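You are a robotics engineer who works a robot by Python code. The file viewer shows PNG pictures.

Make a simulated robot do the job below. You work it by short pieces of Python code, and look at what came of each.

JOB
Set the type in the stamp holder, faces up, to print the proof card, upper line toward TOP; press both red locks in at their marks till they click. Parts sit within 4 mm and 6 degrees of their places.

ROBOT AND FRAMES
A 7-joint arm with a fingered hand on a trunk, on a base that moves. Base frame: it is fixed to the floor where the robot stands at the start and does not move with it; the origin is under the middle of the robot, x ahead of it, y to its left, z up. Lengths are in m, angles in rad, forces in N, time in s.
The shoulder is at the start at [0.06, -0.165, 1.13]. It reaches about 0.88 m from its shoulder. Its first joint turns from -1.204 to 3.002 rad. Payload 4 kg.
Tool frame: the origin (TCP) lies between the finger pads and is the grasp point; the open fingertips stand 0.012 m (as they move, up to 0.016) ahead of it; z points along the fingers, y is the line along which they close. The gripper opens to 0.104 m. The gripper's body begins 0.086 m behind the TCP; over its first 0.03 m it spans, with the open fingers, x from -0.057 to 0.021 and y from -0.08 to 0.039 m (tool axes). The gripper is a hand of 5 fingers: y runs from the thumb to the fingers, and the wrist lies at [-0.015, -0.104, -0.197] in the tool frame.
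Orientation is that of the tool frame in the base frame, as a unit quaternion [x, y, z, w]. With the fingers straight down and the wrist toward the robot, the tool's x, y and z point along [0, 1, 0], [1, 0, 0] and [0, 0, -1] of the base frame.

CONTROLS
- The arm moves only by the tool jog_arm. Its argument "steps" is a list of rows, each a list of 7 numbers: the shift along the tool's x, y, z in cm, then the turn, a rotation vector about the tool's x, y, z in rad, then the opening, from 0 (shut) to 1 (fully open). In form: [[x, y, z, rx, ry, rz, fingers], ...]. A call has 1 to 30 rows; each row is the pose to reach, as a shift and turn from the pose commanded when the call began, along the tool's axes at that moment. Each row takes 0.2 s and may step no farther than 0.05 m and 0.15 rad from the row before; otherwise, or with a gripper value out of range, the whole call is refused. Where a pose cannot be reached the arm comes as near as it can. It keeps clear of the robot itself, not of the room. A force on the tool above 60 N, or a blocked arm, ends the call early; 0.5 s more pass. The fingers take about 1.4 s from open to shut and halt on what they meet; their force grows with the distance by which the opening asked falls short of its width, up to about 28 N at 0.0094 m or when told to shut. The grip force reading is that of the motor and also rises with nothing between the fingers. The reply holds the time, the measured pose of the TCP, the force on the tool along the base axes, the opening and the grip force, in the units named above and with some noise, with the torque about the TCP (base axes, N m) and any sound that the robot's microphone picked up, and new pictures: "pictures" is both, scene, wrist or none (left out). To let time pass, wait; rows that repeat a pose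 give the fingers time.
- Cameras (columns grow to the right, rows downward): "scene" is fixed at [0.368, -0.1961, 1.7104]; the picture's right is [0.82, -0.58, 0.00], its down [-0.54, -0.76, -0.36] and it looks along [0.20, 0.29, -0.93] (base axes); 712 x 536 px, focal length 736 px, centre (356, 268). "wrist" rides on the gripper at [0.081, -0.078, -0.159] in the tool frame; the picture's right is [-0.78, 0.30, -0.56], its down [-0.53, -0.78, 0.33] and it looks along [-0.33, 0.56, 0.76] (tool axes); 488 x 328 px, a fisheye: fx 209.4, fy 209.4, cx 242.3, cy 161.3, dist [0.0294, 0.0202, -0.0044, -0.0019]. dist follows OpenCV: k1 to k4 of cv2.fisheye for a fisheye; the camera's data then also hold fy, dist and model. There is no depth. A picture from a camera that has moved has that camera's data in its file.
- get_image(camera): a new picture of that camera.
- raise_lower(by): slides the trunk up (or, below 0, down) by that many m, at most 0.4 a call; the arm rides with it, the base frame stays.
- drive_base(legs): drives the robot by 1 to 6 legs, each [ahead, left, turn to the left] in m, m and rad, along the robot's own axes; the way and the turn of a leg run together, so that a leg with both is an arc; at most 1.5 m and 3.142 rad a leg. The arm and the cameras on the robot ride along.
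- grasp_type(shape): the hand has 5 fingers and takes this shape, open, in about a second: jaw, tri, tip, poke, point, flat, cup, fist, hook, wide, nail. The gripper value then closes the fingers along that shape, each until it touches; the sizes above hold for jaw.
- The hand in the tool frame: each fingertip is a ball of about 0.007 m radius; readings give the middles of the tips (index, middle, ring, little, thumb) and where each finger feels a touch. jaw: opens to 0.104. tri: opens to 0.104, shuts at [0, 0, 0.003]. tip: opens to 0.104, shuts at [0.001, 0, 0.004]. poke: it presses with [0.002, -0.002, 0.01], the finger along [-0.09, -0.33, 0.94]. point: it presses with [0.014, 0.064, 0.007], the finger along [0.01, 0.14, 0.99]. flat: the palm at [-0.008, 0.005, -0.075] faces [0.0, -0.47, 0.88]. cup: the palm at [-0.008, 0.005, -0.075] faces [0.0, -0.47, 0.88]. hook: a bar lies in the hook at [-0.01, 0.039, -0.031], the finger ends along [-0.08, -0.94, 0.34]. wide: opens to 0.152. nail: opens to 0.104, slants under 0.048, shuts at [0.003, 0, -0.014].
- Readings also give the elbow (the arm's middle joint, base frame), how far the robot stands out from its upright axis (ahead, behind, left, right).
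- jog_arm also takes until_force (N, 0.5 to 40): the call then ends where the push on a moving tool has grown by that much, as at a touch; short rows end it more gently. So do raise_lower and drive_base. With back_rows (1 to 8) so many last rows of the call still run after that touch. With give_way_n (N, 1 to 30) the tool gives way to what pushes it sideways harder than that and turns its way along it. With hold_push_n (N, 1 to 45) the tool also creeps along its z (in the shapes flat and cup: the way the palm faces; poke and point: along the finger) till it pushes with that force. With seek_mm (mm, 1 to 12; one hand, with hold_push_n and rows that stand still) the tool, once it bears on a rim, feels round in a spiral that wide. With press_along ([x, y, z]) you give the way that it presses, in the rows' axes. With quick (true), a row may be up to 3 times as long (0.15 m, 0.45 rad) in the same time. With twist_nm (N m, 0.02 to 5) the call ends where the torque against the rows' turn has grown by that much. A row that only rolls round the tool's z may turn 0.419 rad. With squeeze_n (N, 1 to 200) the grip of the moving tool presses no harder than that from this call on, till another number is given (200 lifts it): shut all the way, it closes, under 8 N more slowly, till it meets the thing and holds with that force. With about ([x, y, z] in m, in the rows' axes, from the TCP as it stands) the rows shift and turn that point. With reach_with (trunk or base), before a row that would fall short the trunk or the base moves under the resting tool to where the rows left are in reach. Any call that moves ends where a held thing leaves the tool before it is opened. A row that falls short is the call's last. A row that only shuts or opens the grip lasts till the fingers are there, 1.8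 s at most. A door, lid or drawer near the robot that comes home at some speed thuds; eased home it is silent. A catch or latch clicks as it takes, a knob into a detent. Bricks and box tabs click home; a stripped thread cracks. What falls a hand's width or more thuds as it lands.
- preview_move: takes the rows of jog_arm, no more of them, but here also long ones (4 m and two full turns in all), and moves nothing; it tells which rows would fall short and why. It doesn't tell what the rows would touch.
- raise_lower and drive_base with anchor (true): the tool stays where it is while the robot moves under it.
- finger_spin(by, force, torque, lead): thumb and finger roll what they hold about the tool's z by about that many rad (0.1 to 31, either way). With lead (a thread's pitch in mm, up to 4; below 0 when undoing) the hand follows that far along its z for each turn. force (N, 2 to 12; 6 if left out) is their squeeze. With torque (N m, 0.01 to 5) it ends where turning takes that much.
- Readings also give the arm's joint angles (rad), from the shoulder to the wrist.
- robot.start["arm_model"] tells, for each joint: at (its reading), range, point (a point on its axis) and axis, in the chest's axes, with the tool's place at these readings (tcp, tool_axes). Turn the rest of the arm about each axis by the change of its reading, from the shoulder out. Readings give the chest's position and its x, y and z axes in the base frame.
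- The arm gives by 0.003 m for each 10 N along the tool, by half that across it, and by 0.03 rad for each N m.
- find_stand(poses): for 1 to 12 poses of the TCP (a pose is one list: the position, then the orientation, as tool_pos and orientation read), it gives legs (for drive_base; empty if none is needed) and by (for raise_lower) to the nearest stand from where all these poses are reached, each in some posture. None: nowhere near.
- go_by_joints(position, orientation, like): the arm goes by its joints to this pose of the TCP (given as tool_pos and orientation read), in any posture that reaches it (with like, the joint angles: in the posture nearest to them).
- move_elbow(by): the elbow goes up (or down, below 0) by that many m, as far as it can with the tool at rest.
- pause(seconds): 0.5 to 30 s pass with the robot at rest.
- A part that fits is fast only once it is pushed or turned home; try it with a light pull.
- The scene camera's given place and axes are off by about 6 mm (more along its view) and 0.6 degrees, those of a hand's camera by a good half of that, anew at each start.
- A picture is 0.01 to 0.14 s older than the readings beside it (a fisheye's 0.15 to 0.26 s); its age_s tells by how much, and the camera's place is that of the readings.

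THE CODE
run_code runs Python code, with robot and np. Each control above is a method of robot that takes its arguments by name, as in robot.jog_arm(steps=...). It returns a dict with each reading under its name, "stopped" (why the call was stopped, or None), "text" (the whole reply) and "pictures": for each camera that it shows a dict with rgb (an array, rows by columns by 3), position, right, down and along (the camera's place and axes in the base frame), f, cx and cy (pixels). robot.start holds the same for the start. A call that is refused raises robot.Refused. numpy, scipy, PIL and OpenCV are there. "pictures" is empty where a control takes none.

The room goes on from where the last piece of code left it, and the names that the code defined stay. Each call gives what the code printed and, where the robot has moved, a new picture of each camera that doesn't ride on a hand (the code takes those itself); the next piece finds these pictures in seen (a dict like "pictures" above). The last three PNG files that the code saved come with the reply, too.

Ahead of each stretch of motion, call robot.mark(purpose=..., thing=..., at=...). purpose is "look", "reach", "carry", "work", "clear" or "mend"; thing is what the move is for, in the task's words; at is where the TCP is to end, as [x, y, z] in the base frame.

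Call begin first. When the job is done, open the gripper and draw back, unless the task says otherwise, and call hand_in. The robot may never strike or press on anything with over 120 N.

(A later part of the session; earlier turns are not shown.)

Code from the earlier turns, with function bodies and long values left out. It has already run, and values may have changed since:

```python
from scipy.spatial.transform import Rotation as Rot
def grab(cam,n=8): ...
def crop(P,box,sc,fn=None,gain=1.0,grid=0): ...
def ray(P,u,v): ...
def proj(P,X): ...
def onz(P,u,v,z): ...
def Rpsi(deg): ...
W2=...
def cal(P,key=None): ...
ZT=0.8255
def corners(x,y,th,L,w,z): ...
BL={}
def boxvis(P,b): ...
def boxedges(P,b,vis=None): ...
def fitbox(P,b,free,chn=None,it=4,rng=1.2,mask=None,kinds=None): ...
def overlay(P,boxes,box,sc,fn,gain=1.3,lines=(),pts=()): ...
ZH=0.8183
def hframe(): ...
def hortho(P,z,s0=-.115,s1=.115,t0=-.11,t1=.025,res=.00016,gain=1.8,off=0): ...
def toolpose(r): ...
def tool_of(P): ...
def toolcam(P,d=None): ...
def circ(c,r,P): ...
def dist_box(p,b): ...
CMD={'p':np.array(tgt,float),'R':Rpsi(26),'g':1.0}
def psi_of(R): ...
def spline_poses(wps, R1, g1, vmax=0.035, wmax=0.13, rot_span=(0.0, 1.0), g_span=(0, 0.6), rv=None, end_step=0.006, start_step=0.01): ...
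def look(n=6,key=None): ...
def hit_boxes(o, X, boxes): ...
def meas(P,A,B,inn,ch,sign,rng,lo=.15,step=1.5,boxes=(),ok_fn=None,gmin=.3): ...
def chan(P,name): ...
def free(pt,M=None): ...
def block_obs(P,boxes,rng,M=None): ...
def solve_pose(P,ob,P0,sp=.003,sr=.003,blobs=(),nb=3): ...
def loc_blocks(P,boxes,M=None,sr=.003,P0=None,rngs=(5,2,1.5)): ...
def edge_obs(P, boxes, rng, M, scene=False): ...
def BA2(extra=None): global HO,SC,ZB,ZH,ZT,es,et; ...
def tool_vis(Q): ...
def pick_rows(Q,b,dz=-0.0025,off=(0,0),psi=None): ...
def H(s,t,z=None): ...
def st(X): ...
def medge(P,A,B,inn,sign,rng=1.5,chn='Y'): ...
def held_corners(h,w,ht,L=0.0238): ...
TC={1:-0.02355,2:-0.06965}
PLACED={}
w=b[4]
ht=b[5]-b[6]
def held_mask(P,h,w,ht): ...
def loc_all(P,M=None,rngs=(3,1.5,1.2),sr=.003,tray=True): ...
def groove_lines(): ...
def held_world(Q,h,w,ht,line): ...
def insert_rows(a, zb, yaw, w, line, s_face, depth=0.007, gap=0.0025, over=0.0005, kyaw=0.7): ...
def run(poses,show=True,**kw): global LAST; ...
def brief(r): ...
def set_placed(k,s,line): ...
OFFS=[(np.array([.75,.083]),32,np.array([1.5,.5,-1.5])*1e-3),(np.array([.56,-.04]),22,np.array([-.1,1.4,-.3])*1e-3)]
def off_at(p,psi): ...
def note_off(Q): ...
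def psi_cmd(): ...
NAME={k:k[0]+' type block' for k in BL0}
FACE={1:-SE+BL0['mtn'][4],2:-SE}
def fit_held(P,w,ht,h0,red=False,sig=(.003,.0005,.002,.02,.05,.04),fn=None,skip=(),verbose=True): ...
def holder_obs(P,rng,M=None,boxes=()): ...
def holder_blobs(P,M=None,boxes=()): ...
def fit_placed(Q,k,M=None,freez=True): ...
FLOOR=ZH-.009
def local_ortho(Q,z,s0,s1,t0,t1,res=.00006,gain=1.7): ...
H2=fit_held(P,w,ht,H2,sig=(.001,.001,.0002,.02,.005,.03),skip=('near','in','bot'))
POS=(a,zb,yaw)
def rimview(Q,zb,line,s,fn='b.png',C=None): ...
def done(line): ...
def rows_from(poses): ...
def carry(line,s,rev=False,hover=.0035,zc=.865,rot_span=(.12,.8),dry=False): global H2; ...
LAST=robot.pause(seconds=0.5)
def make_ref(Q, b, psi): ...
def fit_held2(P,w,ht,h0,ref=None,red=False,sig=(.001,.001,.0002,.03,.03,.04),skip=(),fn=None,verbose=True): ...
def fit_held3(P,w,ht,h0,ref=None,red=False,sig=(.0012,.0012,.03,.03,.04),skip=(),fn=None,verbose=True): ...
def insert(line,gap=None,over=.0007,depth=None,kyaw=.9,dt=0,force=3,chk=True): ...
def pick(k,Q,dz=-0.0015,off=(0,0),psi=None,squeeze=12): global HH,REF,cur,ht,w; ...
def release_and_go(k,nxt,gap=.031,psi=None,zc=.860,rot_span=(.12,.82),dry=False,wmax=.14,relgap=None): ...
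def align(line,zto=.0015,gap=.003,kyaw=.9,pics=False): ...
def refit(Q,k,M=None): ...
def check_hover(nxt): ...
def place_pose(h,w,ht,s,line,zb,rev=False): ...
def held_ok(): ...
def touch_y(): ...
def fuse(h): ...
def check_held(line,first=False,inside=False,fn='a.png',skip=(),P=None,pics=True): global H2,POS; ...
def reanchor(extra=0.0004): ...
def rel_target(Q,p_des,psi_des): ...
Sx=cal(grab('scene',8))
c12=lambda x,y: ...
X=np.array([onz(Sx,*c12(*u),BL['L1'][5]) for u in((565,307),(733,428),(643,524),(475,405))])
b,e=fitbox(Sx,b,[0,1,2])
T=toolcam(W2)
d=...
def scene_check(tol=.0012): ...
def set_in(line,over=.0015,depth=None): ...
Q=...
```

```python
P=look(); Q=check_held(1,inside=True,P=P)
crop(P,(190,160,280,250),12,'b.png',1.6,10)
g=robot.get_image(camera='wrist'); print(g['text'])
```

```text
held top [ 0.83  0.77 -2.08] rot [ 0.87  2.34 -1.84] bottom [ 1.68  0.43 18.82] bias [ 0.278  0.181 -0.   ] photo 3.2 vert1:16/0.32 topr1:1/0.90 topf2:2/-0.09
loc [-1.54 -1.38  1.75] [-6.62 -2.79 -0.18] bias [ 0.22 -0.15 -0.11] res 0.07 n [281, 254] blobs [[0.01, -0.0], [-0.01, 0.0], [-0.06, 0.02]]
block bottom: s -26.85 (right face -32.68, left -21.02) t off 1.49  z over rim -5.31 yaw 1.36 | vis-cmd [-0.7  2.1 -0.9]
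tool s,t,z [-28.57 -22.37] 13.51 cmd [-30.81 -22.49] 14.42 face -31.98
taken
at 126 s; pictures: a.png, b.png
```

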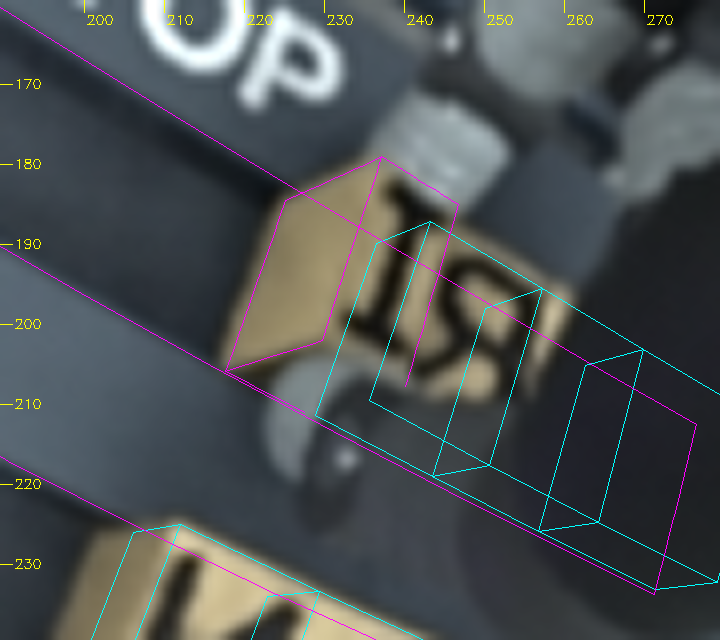

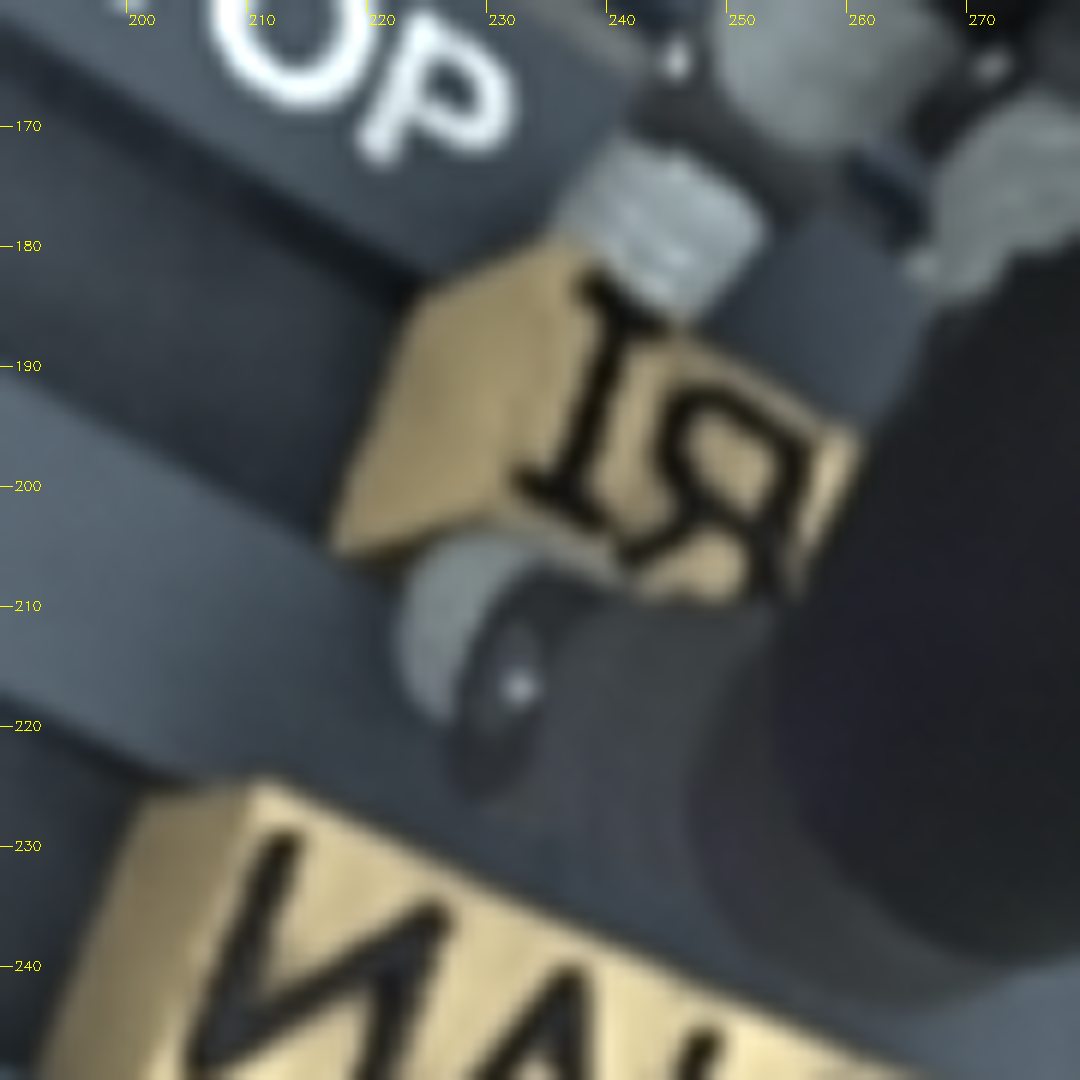

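```python
done(1)
Q=release_and_go('I','V',gap=.0295,relgap=.028); scene_check()
```

```text
13 every row is in reach
t 129.8 p [0.6689 0.0541 0.8466] err [-0.4  1.5  0.6] rot [0.34 0.33 0.38] F [0.7, -0.9, 0.2] gap 0.0292 gf 0.0 touch None q [0.974, 1.119, -1.262, 1.792, 0.62, -1.395, 1.627] {}
loc [-0.54 -3.03 -0.58] [-1.54  0.83 -1.78] bias [ 0.24  0.41 -0.09] res 0.15 n [504, 10] blobs []
refit [0.17 0.06] 0.29 64
tool [0.6711 0.0548 0.8464] -28.1 block in tool [-1.7 -0.3 19. ] vis-cmd [1.8 2.2 0.4]
scene check: ['N2?', 'K?', 'star?', 'L1?', 'N3?', 'V?']
at 130 s; pictures: scene, a.png
```

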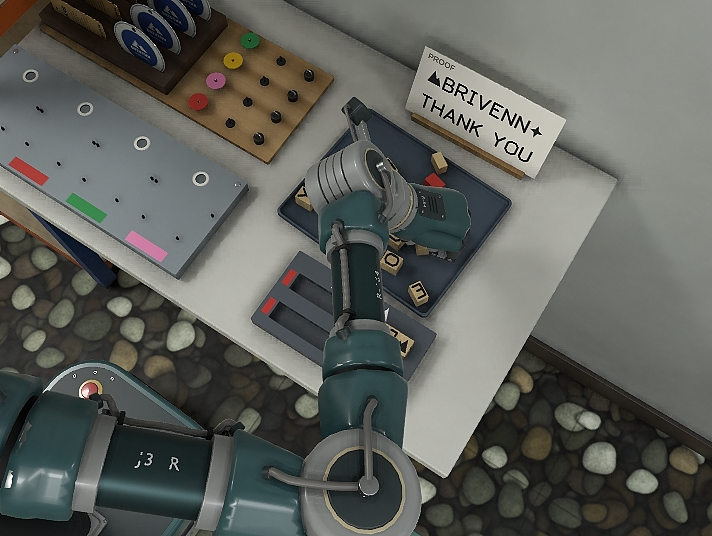

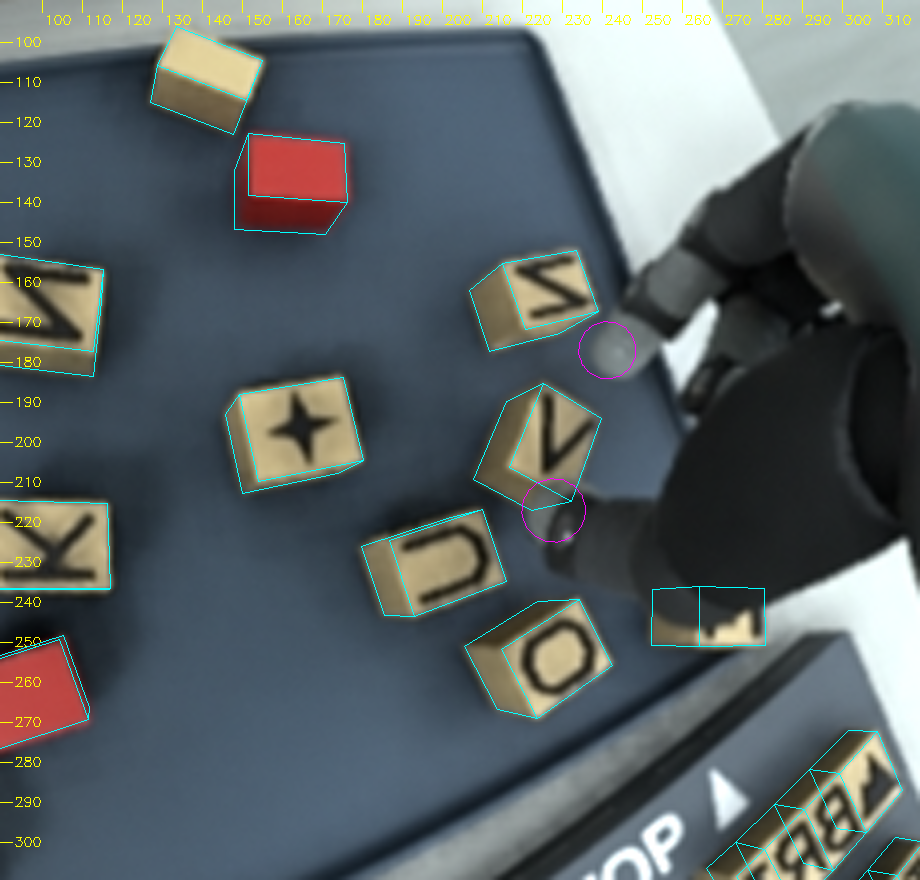

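```python
def fixR(v): CMD['R']=Rot.from_rotvec(np.radians(v)).as_matrix()@CMD['R']
fixR([.2,.12,.3])
Q=pick('V',Q,dz=-.001,off=(-.0007,.0004))
if held_ok():
    Q=carry(1,FACE[1]+w/2+.004,hover=.003)
    if Q is not None and held_ok(): r=set_in(1,depth=.0065,over=.0012)
scene_check()
```

```text
corr [ -1.4  -1.9 -20. ] -0.53
t 131.8 p [0.6672 0.0525 0.8265] err [-0.7  1.8  0.5] rot [-0.17  0.3  -0.07] F [0.1, 0.5, 0.4] gap 0.0191 gf 11.6 touch [[0.0005, 0.0116, 0.004], [-0.0007, -0.0128, 0.0035]] q [0.942, 1.101, -1.272, 1.766, 0.588, -1.381, 1.655] {}
loc [-1.71 -1.57 -0.71] [-1.95  0.15 -1.03] bias [ 0.25  0.33 -0.  ] res 0.15 n [452, 7] blobs []
expected [ 0.93  0.65 -1.44] vis-cmd [ 1.   2.4 -0. ]
held top [ 1.13 -1.36 -1.44] rot [-1.12  0.24  0.39] bottom [ 1.22 -0.95 19.47] bias [ 0.313  0.27  -0.008] photo 3.4 bot2:28/0.40 vert1:4/0.07 vert2:11/0.33 botn2:7/0.07 in1:29/0.40 topr2:12/0.10 topf1:9/0.42 topf2:5/0.32
13 every row is in reach
t 134.5 p [0.5357 0.0229 0.8409] err [-1.6  2.1 -0.6] rot [ 0.19  0.28 -0.03] F [-0.6, 0.7, 0.7] gap 0.0187 gf 12.3 touch [[0.0013, 0.0108, 0.0042], [0.0002, -0.0125, 0.0024]] q [0.782, 1.611, -1.351, 2.171, 0.628, -0.641, 1.04] {}
held top [ 1.27 -1.11 -1.44] rot [-1.47  2.13 -2.3 ] bottom [ 2.06 -0.59 19.46] bias [ 0.241  0.158 -0.004] photo 4.0 bot1:28/0.29 vert1:2/0.20 vert2:8/0.20 nvert1:6/0.30 botn1:7/0.19 topr1:2/0.35 topr2:1/0.90 topf2:14/-0.14
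touch y -0.73 vis y -0.98 -> dy 0.52
loc [-0.38 -1.19  0.53] [-2.41 -0.77  1.39] bias [ 0.23 -0.17 -0.08] res 0.08 n [239, 226] blobs [[0.06, 0.01], [0.04, 0.05], [-0.05, 0.14]]
block bottom: s -5.72 (right face -14.85, left 3.41) t off 1.39  z over rim 2.17 yaw 2.07 | vis-cmd [-0.9  3.2 -0.6]
tool s,t,z [ -7.3  -21.95] 22.69 cmd [-10.61 -22.3 ] 23.27 face -20.32
t 135.4 p [0.5353 0.0201 0.8409] err [-1.7  2.1  0.1] rot [ 0.1   0.35 -0.38] F [-0.4, 1.2, -0.1] gap 0.0176 gf 12.6 touch [[0.0005, 0.0106, 0.0036], [0.0016, -0.0136, 0.0028]] q [0.78, 1.614, -1.358, 2.18, 0.592, -0.66, 1.098] {}
held top [ 0.75 -0.56 -0.38] rot [-1.99  2.35 -2.44] bottom [ 1.63  0.15 20.51] bias [ 0.276  0.231 -0.001] photo 3.4 bot1:28/0.30 vert1:6/0.15 vert2:9/0.60 nvert1:6/0.10 botn1:7/0.20 topr1:13/0.50 topf2:14/-0.25
loc [-0.92 -2.16  0.73] [-2.97 -0.48 -0.5 ] bias [ 0.19 -0.18 -0.07] res 0.08 n [256, 230] blobs [[0.05, 0.0], [0.03, 0.04], [-0.05, 0.09]]
block bottom: s -7.48 (right face -16.61, left 1.65) t off -0.39  z over rim 0.93 yaw 0.20 | vis-cmd [-1.8  3.5 -1.2]
tool s,t,z [ -9.14 -24.03] 21.44 cmd [-13.09 -23.69] 22.59 face -20.32
t 137.0 p [0.5382 0.0161 0.8338] err [-1.   2.5  0.4] rot [ 0.1   0.35 -0.11] F [-1.3, 0.5, 0.1] gap 0.0175 gf 11.8 touch [[0.0011, 0.0111, 0.0042], [0.0011, -0.0134, 0.0032]] q [0.77, 1.609, -1.363, 2.157, 0.583, -0.637, 1.098] {}
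held top [ 1.59  0.43 -0.38] rot [-0.68  2.33 -0.57] bottom [ 2.44  0.68 20.52] bias [ 0.247  0.034 -0.001] photo 3.5 vert1:13/0.30 nvert1:8/-0.11 in1:2/1.01 topf2:13/-0.59
loc [ 0.13 -1.57  0.48] [-4.14 -2.72  0.4 ] bias [ 0.22 -0.17 -0.08] res 0.07 n [263, 237] blobs [[0.02, -0.01], [0.02, 0.02], [-0.05, 0.06]]
block bottom: s -10.86 (right face -19.99, left -1.73) t off 1.16  z over rim -5.99 yaw -1.58 | vis-cmd [-1.5  4.4 -0.6]
tool s,t,z [-13.34 -23.02] 14.53 cmd [-18.  -23.3] 15.16 face -20.32
IN
scene check: []
at 137 s; pictures: scene, a.png, b.png
```

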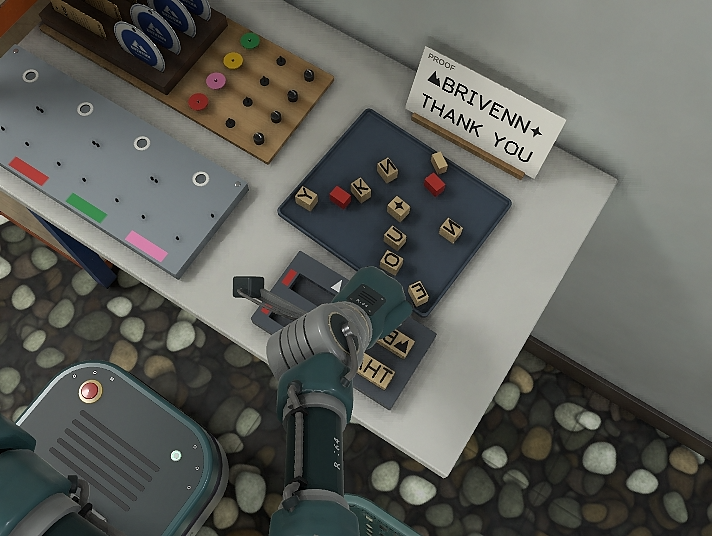

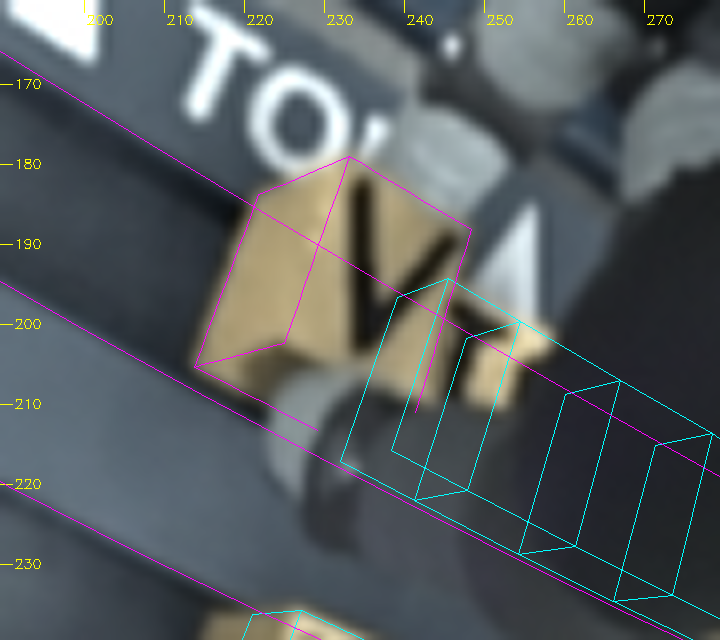

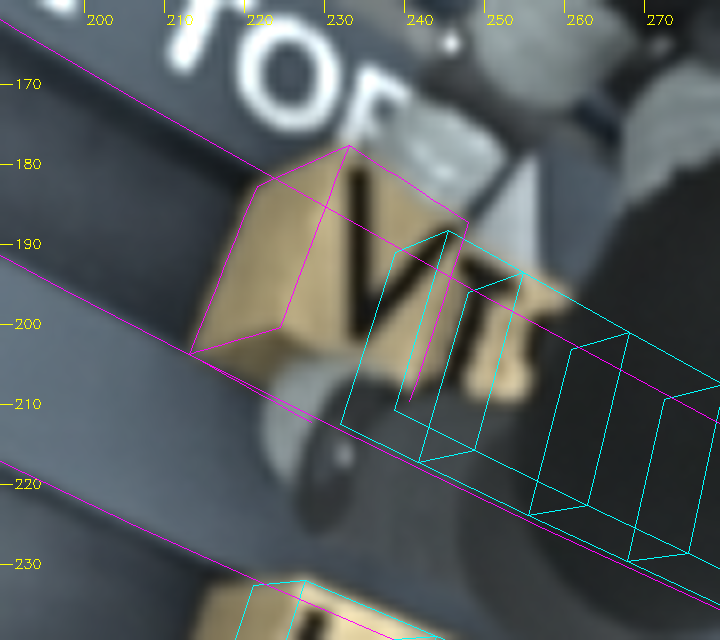

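```python
def off_at(p,psi):
    n_=len(OFFS); Z=np.array([[*o[0],np.cos(np.radians(o[1])),np.sin(np.radians(o[1])),i] for i,o in enumerate(OFFS)]+[[p[0],p[1],np.cos(np.radians(psi)),np.sin(np.radians(psi)),n_]])
    D=Z[:,None]-Z[None]; dp=(D[...,:2]**2).sum(-1)/.12**2; da=(D[...,2:4]**2).sum(-1)/1.2**2
    K=4+1.2**2*np.exp(-abs(D[...,4])/12)+1.3**2*np.exp(-da/2)+.9**2*np.exp(-(dp+da)/2)
    Y=np.array([o[2] for o in OFFS]); return K[-1,:-1]@np.linalg.solve(K[:-1,:-1]+.55**2*np.eye(n_),Y)
print(off_at(H(0,TC[1]),22)*1e3,off_at(BL['E'],81)*1e3)
done(1)
Q=release_and_go('V','E',gap=.031,relgap=.0285); scene_check()
```

```text
[-0.7555  2.7438 -0.6608] [-0.4345  0.8324 -0.5386]
13 every row is in reach
t 141.3 p [0.6202 0.005  0.8467] err [-1.   1.6  0.7] rot [ 0.13  0.22 -0.07] F [0.1, 0.8, -0.3] gap 0.0309 gf 0.1 touch None q [0.885, 1.356, -1.19, 1.475, 2.101, -0.96, -1.243] {}
loc [-2.1  -1.04  0.15] [-6.18 -0.68 -0.09] bias [ 0.31  0.1  -0.06] res 0.19 n [180, 141] blobs [[0.02, 0.19], [-0.18, 0.2], [0.05, 0.17], [-0.17, 0.02]]
refit [-0.01 -0.  ] -0.22 56
tool [0.6191 0.0034 0.8461] 80.91 block in tool [-1.5  1.1 18.6] vis-cmd [-2.  -0.1  0.1]
scene check: ['N3?']
at 141 s; pictures: scene, a.png
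```

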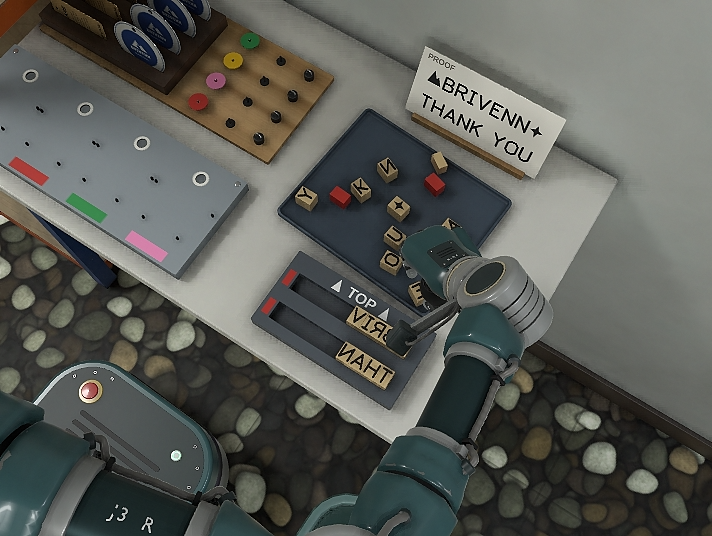

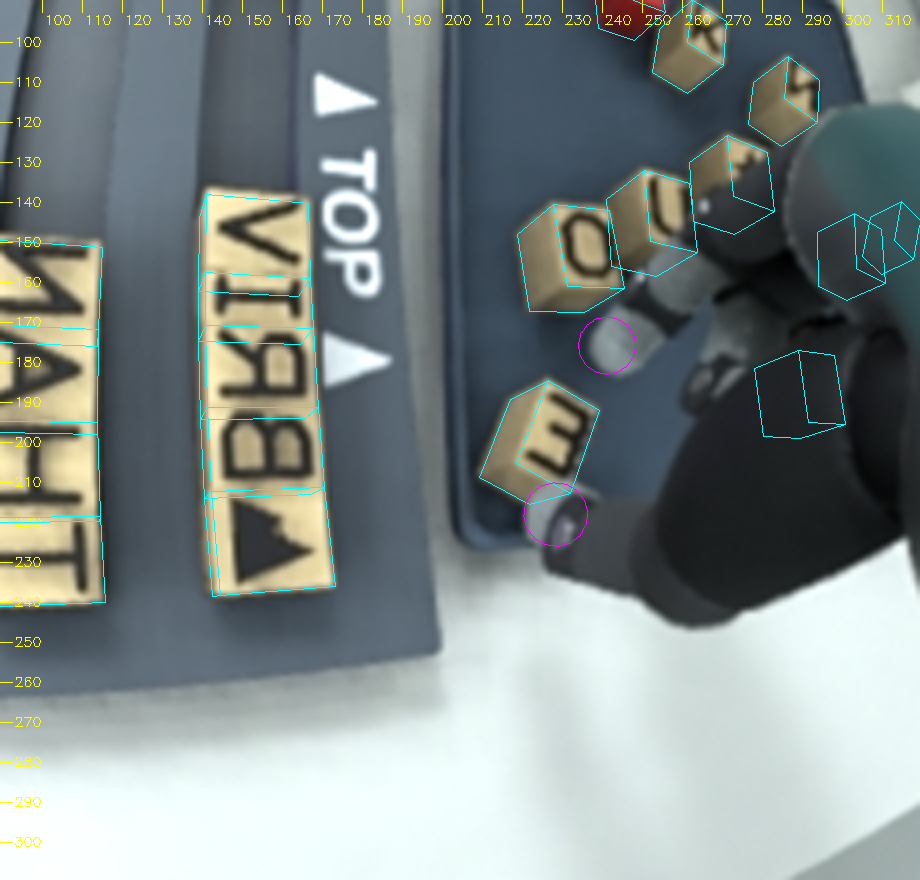

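```python
def line_end(Q,line,M=None):
    # where the left face of the last set block stands
    ks=[k for k,b in PLACED.items() if abs(st(b[:2])[1]-TC[line])<.01]; k=max(ks,key=lambda k:st(PLACED[k][:2])[0]); b=PLACED[k]; s=st(b[:2])[0]+b[4]/2
    z=b[5] if st(Q['position'])[0]<s else ZH
    A,B=H(s,TC[line]-.011,z),H(s,TC[line]+.011,z)
    if z==ZH: z=FLOOR; A[2]=B[2]=z
    X,pt,nn=meas(Q,A,B,H(s-.01,TC[line],z),chan(Q,'R'),1,3,step=1,gmin=4)
    v=[st(onz(Q,*(u+n_*.25),z))[0] for u,n_ in zip(pt,nn)]
    print('line',line,k,'left face %.2f model %.2f n=%d'%(np.median(v)*1e3,s*1e3,len(v)))
line_end(Q,1); line_end(Q,2)
Q=pick('E',Q)
if held_ok():
    Q=carry(1,FACE[1]+w/2+.0045,hover=.003)
    if Q is not None and held_ok(): r=set_in(1,over=.0015)
scene_check()
```

```text
line 1 V left face -0.91 model -2.06 n=22
line 2 N1 left face -14.72 model -16.07 n=10
corr [  1.6   0.6 -20.1] 0.11
t 143.7 p [0.6225 0.0043 0.8259] err [-0.3  0.3  0. ] rot [ 0.    0.   -0.07] F [0.2, 0.2, 0.3] gap 0.0199 gf 12.0 touch [[-0.0002, 0.0121, 0.0044], [0.0002, -0.0114, 0.0037]] q [0.853, 1.326, -1.196, 1.44, 2.101, -0.93, -1.274] {}
loc [-1.33 -1.45 -0.19] [-7.3   0.94  0.68] bias [0.31 0.09 0.06] res 0.19 n [147, 146] blobs [[-0.04, 0.27], [-0.16, 0.3], [0.1, 0.28]]
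expected [ 0.62  0.39 -2.13] vis-cmd [-1.4 -0.3 -0.6]
held top [ 0.13  0.94 -2.13] rot [ 0.32  0.93 -0.37] bottom [ 0.47  0.82 18.79] bias [0.293 0.209 0.007] photo 3.6 bot1:28/0.30 vert1:15/0.30 nvert1:5/0.01 botn1:6/0.45 in1:3/1.00 topf2:3/0.30
14 every row is in reach
t 146.6 p [0.5273 0.0382 0.8407] err [-1.2  1.3  0. ] rot [0.13 0.19 0.1 ] F [0.1, -0.2, -0.6] gap 0.0192 gf 11.9 touch [[-0.0003, 0.0114, 0.0043], [-0.0001, -0.0121, 0.0031]] q [0.75, 1.587, -1.325, 2.21, 0.572, -0.691, 1.1] {}
held top [ 0.39  0.91 -2.13] rot [ 0.99  0.85 -0.7 ] bottom [ 0.7   0.54 18.79] bias [0.212 0.153 0.001] photo 3.2 bot1:28/0.28 vert1:6/0.09 vert2:10/-0.00 nvert1:9/0.21 botn1:5/0.09 botn2:2/0.44 topf2:3/0.10
touch y 0.00 vis y 0.81 -> dy -0.02
loc [ 0.94 -2.24 -0.09] [-5.02 -0.34  0.06] bias [ 0.2  -0.14 -0.12] res 0.08 n [213, 176] blobs [[-0.04, -0.02], [-0.02, -0.02], [-0.0, 0.08]]
block bottom: s 11.43 (right face 3.44, left 19.42) t off 0.09  z over rim 4.17 yaw 0.49 | vis-cmd [-0.6  3.   0.4]
tool s,t,z [ 10.66 -23.85] 22.93 cmd [  7.63 -24.44] 22.49 face -2.06
t 148.2 p [0.5307 0.0323 0.8299] err [-0.5  1.8  0. ] rot [0.   0.   0.19] F [-1.0, 1.8, 0.4] gap 0.0192 gf 11.8 touch [[-0.0001, 0.0127, 0.0052], [-0.0003, -0.0117, 0.003]] q [0.731, 1.576, -1.339, 2.182, 0.525, -0.668, 1.131] {}
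held top [ 0.72  0.84 -2.16] rot [ 0.65  0.15 -1.39] bottom [ 0.77  0.6  18.76] bias [ 0.172  0.2   -0.001] photo 3.5 vert1:15/0.09 nvert1:6/0.14 in1:11/0.50 topf2:3/0.20
loc [ 0.09 -1.96  0.91] [-4.46  0.87 -0.22] bias [ 0.18 -0.19 -0.08] res 0.1 n [220, 228] blobs [[0.02, 0.03], [0.04, 0.04], [0.07, 0.16]]
block bottom: s 6.05 (right face -1.94, left 14.04) t off 0.85  z over rim -7.89 yaw 0.74 | vis-cmd [-0.7  4.8 -0.8]
tool s,t,z [  5.35 -23.26] 10.88 cmd [  0.63 -24.42] 11.66 face -2.06
IN
scene check: []
at 148 s; pictures: scene, a.png, b.png
```

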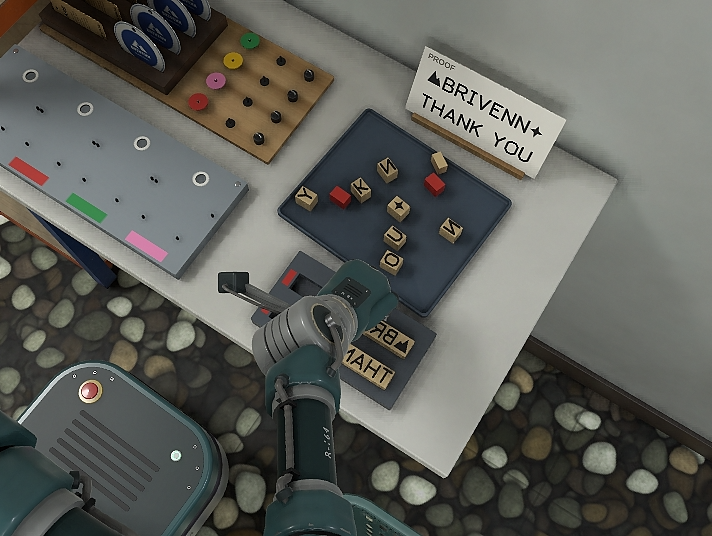

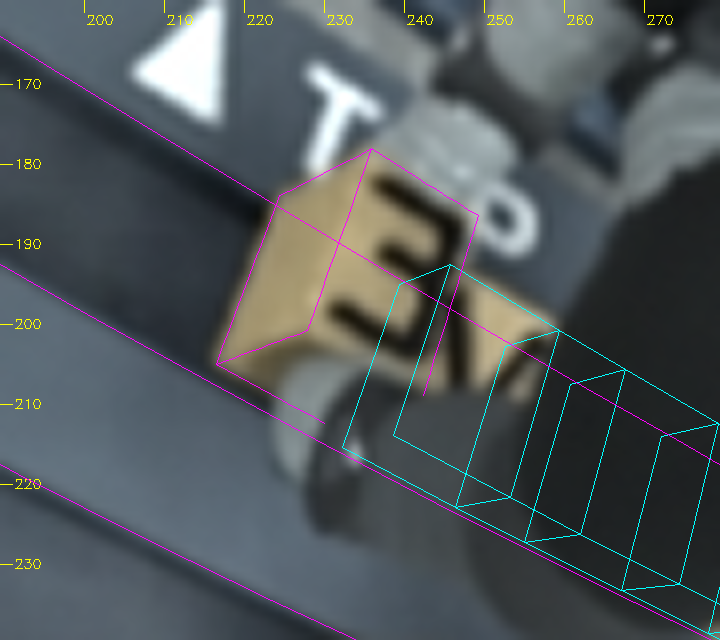

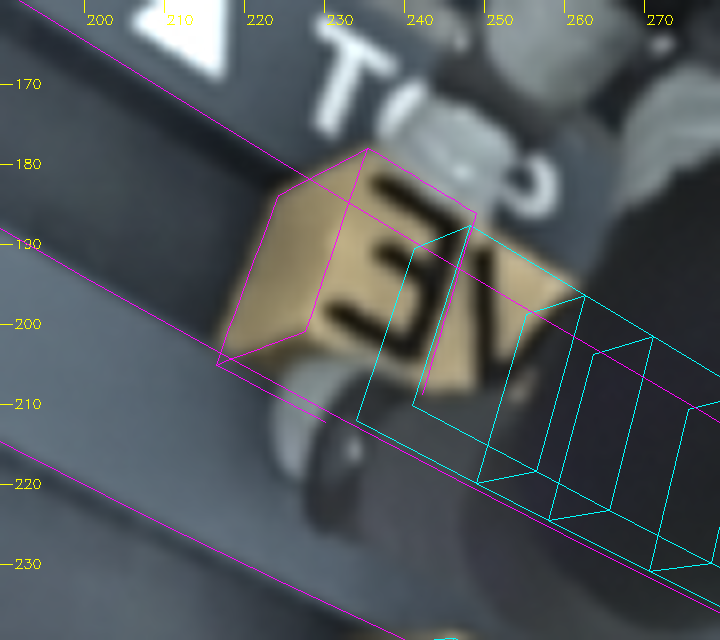

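```python
done(1)
Q=release_and_go('E','N3',gap=.031,relgap=.030); scene_check()
try: line_end(Q,1); line_end(Q,2)
except Exception as ex: print(ex)
```

```text
18 every row is in reach
STOPPED stopped in row 2: the held thing left the tool; the commanded pose is now the measured one
t 150.5 p [0.5313 0.032  0.8303] err [0.1 1.5 0.2] rot [-0.06 -0.09 -0.12] F [-0.5, -0.2, 0.3] gap 0.0321 gf 0.1 touch None q [0.728, 1.578, -1.333, 2.18, 0.529, -0.668, 1.129] {}
loc [-0.91 -1.52  0.9 ] [-4.5  -0.31 -1.07] bias [ 0.17 -0.2  -0.08] res 0.1 n [222, 226] blobs [[0.0, 0.03], [0.03, 0.06], [0.08, 0.11]]
refit [-2.16  0.98] 4.06 28
tool [0.5307 0.0334 0.829 ] 21.43 block in tool [-49.3 173.8   1. ] vis-cmd [-0.5  3.  -1.2]
scene check: []
line 1 E left face 15.20 model 13.91 n=20
line 2 N1 left face -15.48 model -16.07 n=22
at 150 s; pictures: scene, a.png
```

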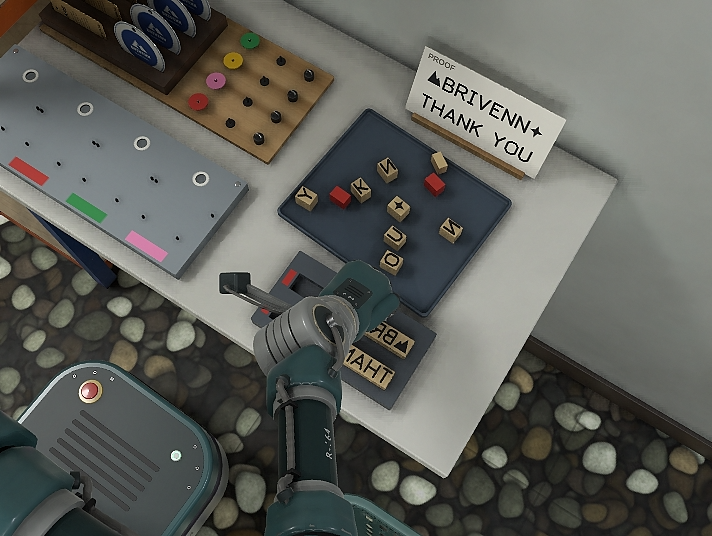

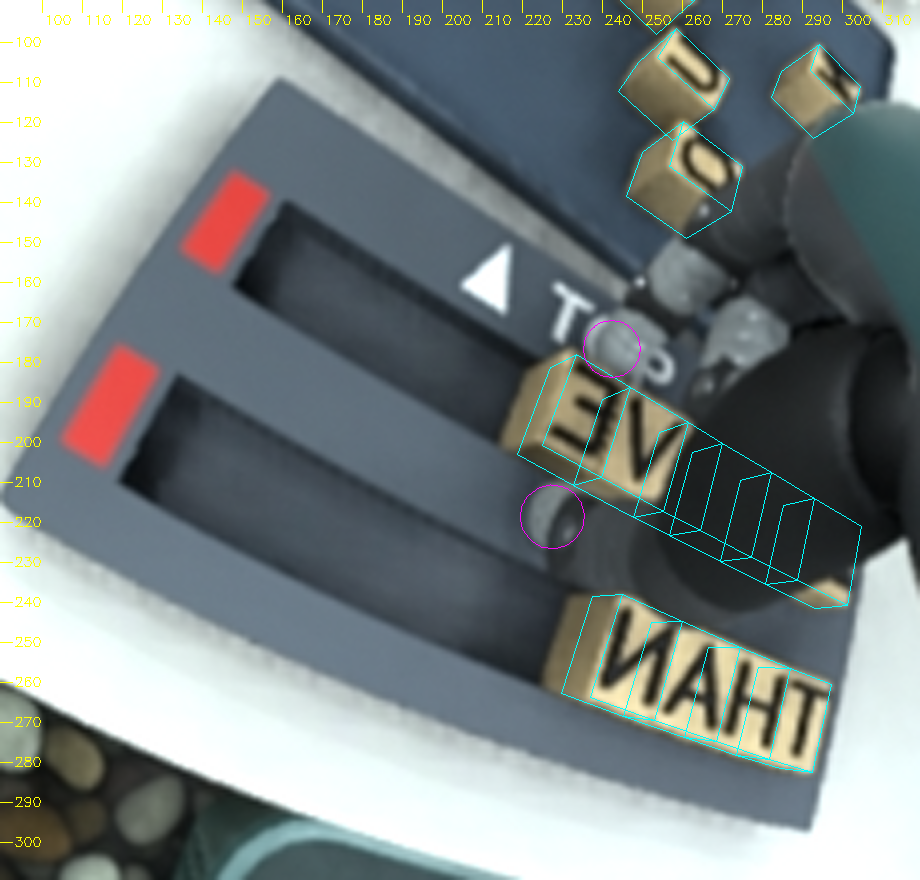

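```python
OFFS.pop(); pv,_=tool_vis(Q); CMD['R']=toolpose(LAST)[1]; CMD['p']=pv-off_at(pv,22); CMD['g']=.031/.104
def go_to(nxt,gap=.031,psi=None,zc=.860,rot_span=(.12,.82),dry=False,wmax=.14,k=None):
    b=BL[nxt]; psi=b[2] if psi is None else psi; g=gap/.104; p0=CMD['p'].copy()
    hov=np.array([b[0],b[1],ZT+.018]); hov=hov-off_at(hov,psi); d=hov-p0
    ps=spline_poses([np.r_[p0[:2],.848],np.r_[(p0+d*.15)[:2],zc],np.r_[(p0+d*.88)[:2],zc],hov+[0,0,.007],hov],Rpsi(psi),g,rot_span=rot_span,g_span=(.15,.7),rv=np.array([0,0,np.radians(psi-psi_cmd())]),start_step=.008,end_step=.002,wmax=wmax)
    ps=ps[:-1]+[(hov+[0,0,.001],ps[-1][1],g),ps[-1],ps[-1]]
    pv=robot.preview_move(steps=rows_from(ps[:30]))['text'].split('\nfingertips')[0]; print(len(ps),pv)
    if dry or not pv.startswith('every row'): return None
    robot.mark(purpose='reach',thing=NAME[nxt],at=[round(b[0],4),round(b[1],4),round(b[5]-.0015,4)])
    r=run(ps[:30])
    if r['stopped']: return None
    if len(ps)>30: r=run(ps[30:])
    return check_hover(nxt)
def release(k,gap=.0305):
    robot.mark(purpose='clear',thing=NAME[k],at=np.r_[CMD['p'][:2],.848].round(4).tolist())
    return run([(CMD['p'].copy(),CMD['R'],gap/.104)],show=False)
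Q=go_to('N3',gap=.031); scene_check()
```

```text
18 every row is in reach
t 154.8 p [0.7112 0.0527 0.848 ] err [0.7 0.9 2.4] rot [-0.16  0.32  0.19] F [0.3, 0.2, 0.0] gap 0.0316 gf 0.0 touch None q [1.107, 0.848, -1.1, 0.756, 1.923, -1.503, -1.716] {}
loc [ 1.51 -0.51 -1.93] [-8.95 -6.61 -2.19] bias [0.32 0.07 0.1 ] res 0.14 n [312, 96] blobs [[0.03, 0.27], [-0.01, 0.34], [-0.01, 0.23]]
refit [ 0.33 -0.29] -0.44 63
tool [0.7112 0.0514 0.847 ] 106.66 block in tool [ 0.7  0.1 19.5] vis-cmd [ 0.7 -0.3  1.4]
scene check: []
at 155 s; pictures: scene, a.png
```

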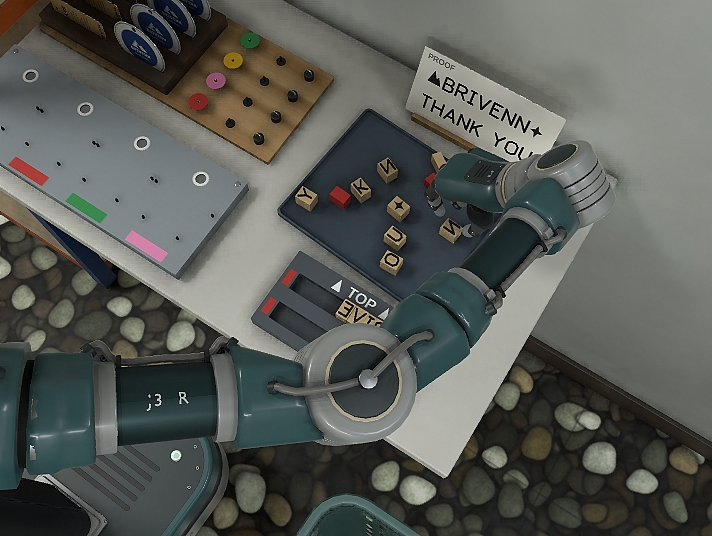

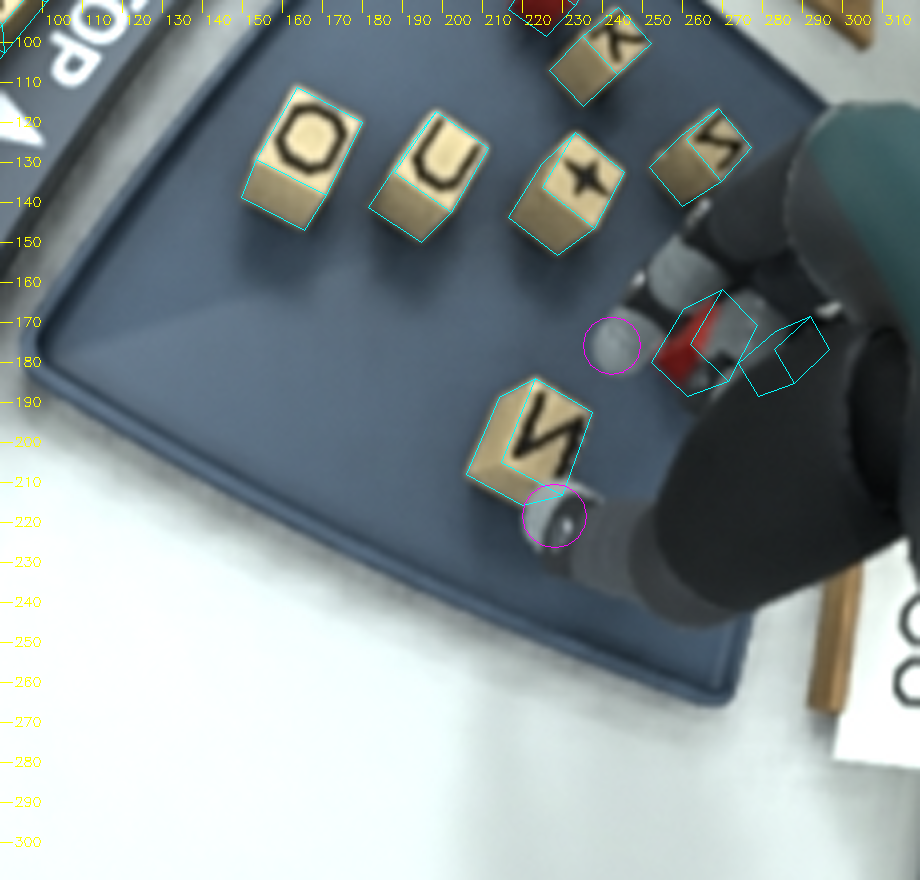

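```python
FACE[1]+=.0005
Q=pick('N3',Q,dz=-.001)
if held_ok():
    Q=carry(1,FACE[1]+w/2+.004,hover=.003)
    if Q is not None and held_ok(): r=set_in(1,over=.0018)
scene_check()
```

```text
corr [ -0.7  -0.7 -20.5] -0.17
t 157.1 p [0.7086 0.0517 0.8263] err [-1.2  0.6  1.2] rot [-0.16  0.32  0.35] F [0.4, -0.6, 0.2] gap 0.0222 gf 12.2 touch [[0.0006, 0.0126, 0.0029], [0.0003, -0.0118, 0.0041]] q [1.079, 0.826, -1.093, 0.714, 1.92, -1.485, -1.754] {}
loc [ 0.58 -0.51 -2.15] [-8.99 -5.22 -1.27] bias [0.35 0.07 0.05] res 0.15 n [284, 107] blobs [[-0.02, 0.19], [0.03, 0.29], [0.04, 0.2]]
expected [-1.22  1.21 -0.49] vis-cmd [-0.2 -1.6  1.9]
held top [-1.77  1.8  -0.49] rot [ 0.21 -0.34 -0.62] bottom [-1.9   1.72 20.43] bias [0.224 0.166 0.009] photo 3.1 bot1:27/0.30 vert1:15/0.20 nvert1:9/0.19 botn2:5/0.49 topf1:1/-0.29 topf2:12/-0.29
18 every row is in reach
t 161.2 p [0.5177 0.055  0.8433] err [-2.4  0.8  2.4] rot [-0.16 -0.03  0.32] F [0.3, 0.1, -0.2] gap 0.0222 gf 11.6 touch [[0.0004, 0.0122, 0.0026], [0.0001, -0.0122, 0.0033]] q [0.695, 1.56, -1.264, 2.257, 0.532, -0.759, 1.143] {}
held top [-1.84  1.61 -0.49] rot [ 1.01 -0.35 -0.17] bottom [-1.97  1.24 20.43] bias [ 0.261  0.032 -0.001] photo 3.1 bot1:27/0.25 vert1:7/0.23 vert2:9/-0.09 nvert1:9/0.34 botn1:1/-0.35 botn2:7/0.06 topf2:17/-0.17
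touch y 0.20 vis y 1.54 -> dy -0.28
loc [-0.27 -1.92  1.39] [-3.78 -1.37  1.93] bias [ 0.14 -0.17 -0.23] res 0.07 n [173, 142] blobs [[-0.02, -0.05], [-0.03, 0.01]]
block bottom: s 27.62 (right face 18.70, left 36.54) t off -1.84  z over rim 3.56 yaw 0.13 | vis-cmd [-1.5  2.2  0.7]
tool s,t,z [ 29.37 -26.28] 23.41 cmd [ 26.8  -25.72] 22.67 face 14.41
t 162.0 p [0.52   0.0536 0.841 ] err [-2.3 -0.1  2.2] rot [-0.16 -0.03  0.44] F [-0.2, 0.5, 0.4] gap 0.0222 gf 12.2 touch [[0.0001, 0.0117, 0.0019], [0.0003, -0.0117, 0.0032]] q [0.693, 1.555, -1.264, 2.244, 0.531, -0.752, 1.14] {}
held top [-1.57  1.35 -1.06] rot [ 1.41 -0.38  0.14] bottom [-1.71  0.83 19.85] bias [ 0.233  0.018 -0.001] photo 3.1 bot1:27/0.29 vert1:7/0.19 vert2:8/-0.01 nvert1:7/0.32 botn2:7/0.01 topf2:17/-0.30
loc [ 0.07 -1.63  1.58] [-2.09 -0.54  0.6 ] bias [ 0.17 -0.15 -0.23] res 0.06 n [174, 148] blobs [[-0.02, -0.04], [-0.02, 0.02]]
block bottom: s 26.12 (right face 17.20, left 35.04) t off -0.77  z over rim 1.61 yaw -0.17 | vis-cmd [-2.   1.8  0.8]
tool s,t,z [ 27.89 -25.08] 21.45 cmd [ 25.51 -23.87] 20.61 face 14.41
t 164.2 p [0.5231 0.0507 0.8325] err [-1.5  1.   2.8] rot [-0.09  0.06  0.28] F [-1.6, 1.9, 0.6] gap 0.0223 gf 11.9 touch [[0.0, 0.0121, 0.0028], [0.0003, -0.0116, 0.0038]] q [0.677, 1.545, -1.272, 2.217, 0.51, -0.728, 1.147] {}
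held top [-1.27  1.16 -1.06] rot [0.77 0.93 0.31] bottom [-0.93  0.88 19.85] bias [ 0.183  0.074 -0.006] photo 2.7 vert1:12/0.19 vert2:5/0.10 nvert1:1/0.40 in1:1/0.30 topf2:16/-0.25
loc [ 0.31 -0.78 -0.65] [-1.88 -0.21  0.98] bias [ 0.2  -0.15 -0.21] res 0.07 n [175, 182] blobs [[0.03, -0.03], [0.0, 0.01]]
block bottom: s 23.12 (right face 14.20, left 32.04) t off 0.62  z over rim -8.23 yaw -0.29 | vis-cmd [-1.7  2.7  0.1]
tool s,t,z [ 24.11 -23.73] 11.63 cmd [ 20.93 -23.19] 11.51 face 14.41
IN
scene check: []
at 164 s; pictures: scene, a.png, b.png
```

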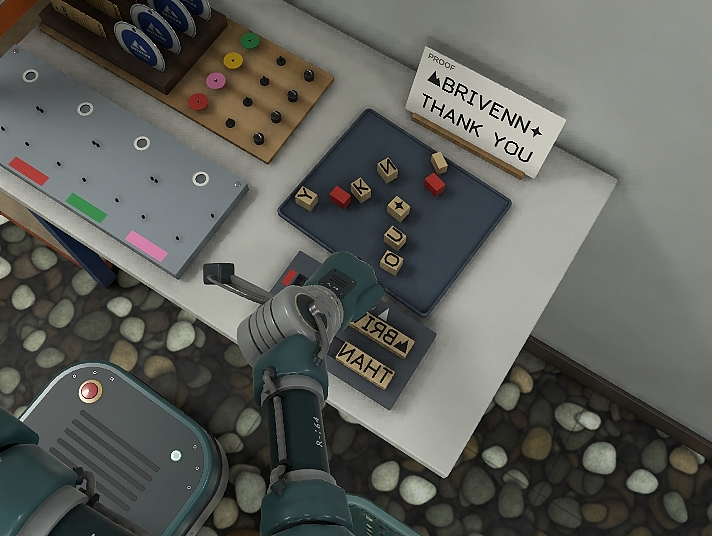

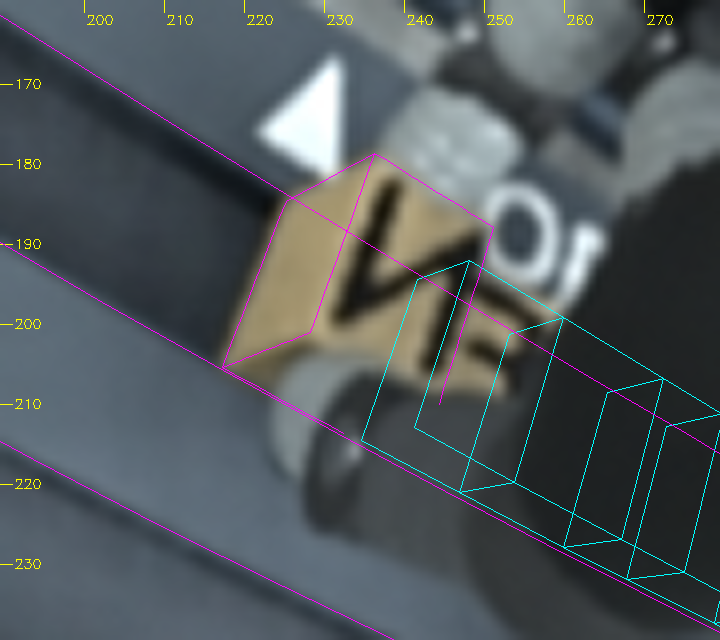

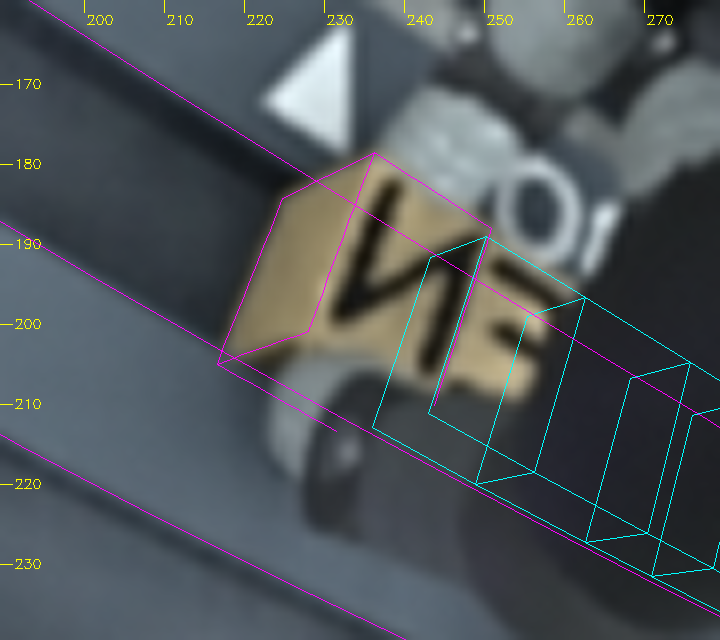

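```python
done(1); release('N3',.031)
Q=go_to('N2',gap=.031); scene_check()
try: line_end(Q,1); line_end(Q,2)
except Exception as ex: print(ex)
```

```text
16 every row is in reach
t 169.1 p [0.6917 0.1745 0.8452] err [-2.9  1.1  0.2] rot [-0.11  0.12 -0.1 ] F [-1.3, -0.6, 0.4] gap 0.0306 gf 0.0 touch None q [1.058, 0.866, -1.159, 1.169, 1.836, -1.103, -1.1] {}
loc [-1.36 -0.15  0.69] [-3.32  1.23 -4.84] bias [ 0.26  0.91 -0.1 ] res 0.12 n [379, 11] blobs []
refit [-0.12 -0.03] 0.85 60
tool [0.6929 0.1734 0.845 ] 88.43 block in tool [-1.7 -0.2 17.5] vis-cmd [-1.7 -0.  -0. ]
scene check: ['N2?', 'blank?', 'L2?', 'O?']
numpy/_core/fromnumeric.py:3860: RuntimeWarning: Mean of empty slice.
  return _methods._mean(a, axis=axis, dtype=dtype,
numpy/_core/_methods.py:144: RuntimeWarning: invalid value encountered in scalar divide
  ret = ret.dtype.type(ret / rcount)
line 1 N3 left face nan model 32.25 n=0
line 2 N1 left face nan model -16.07 n=0
at 169 s; pictures: scene, a.png
```

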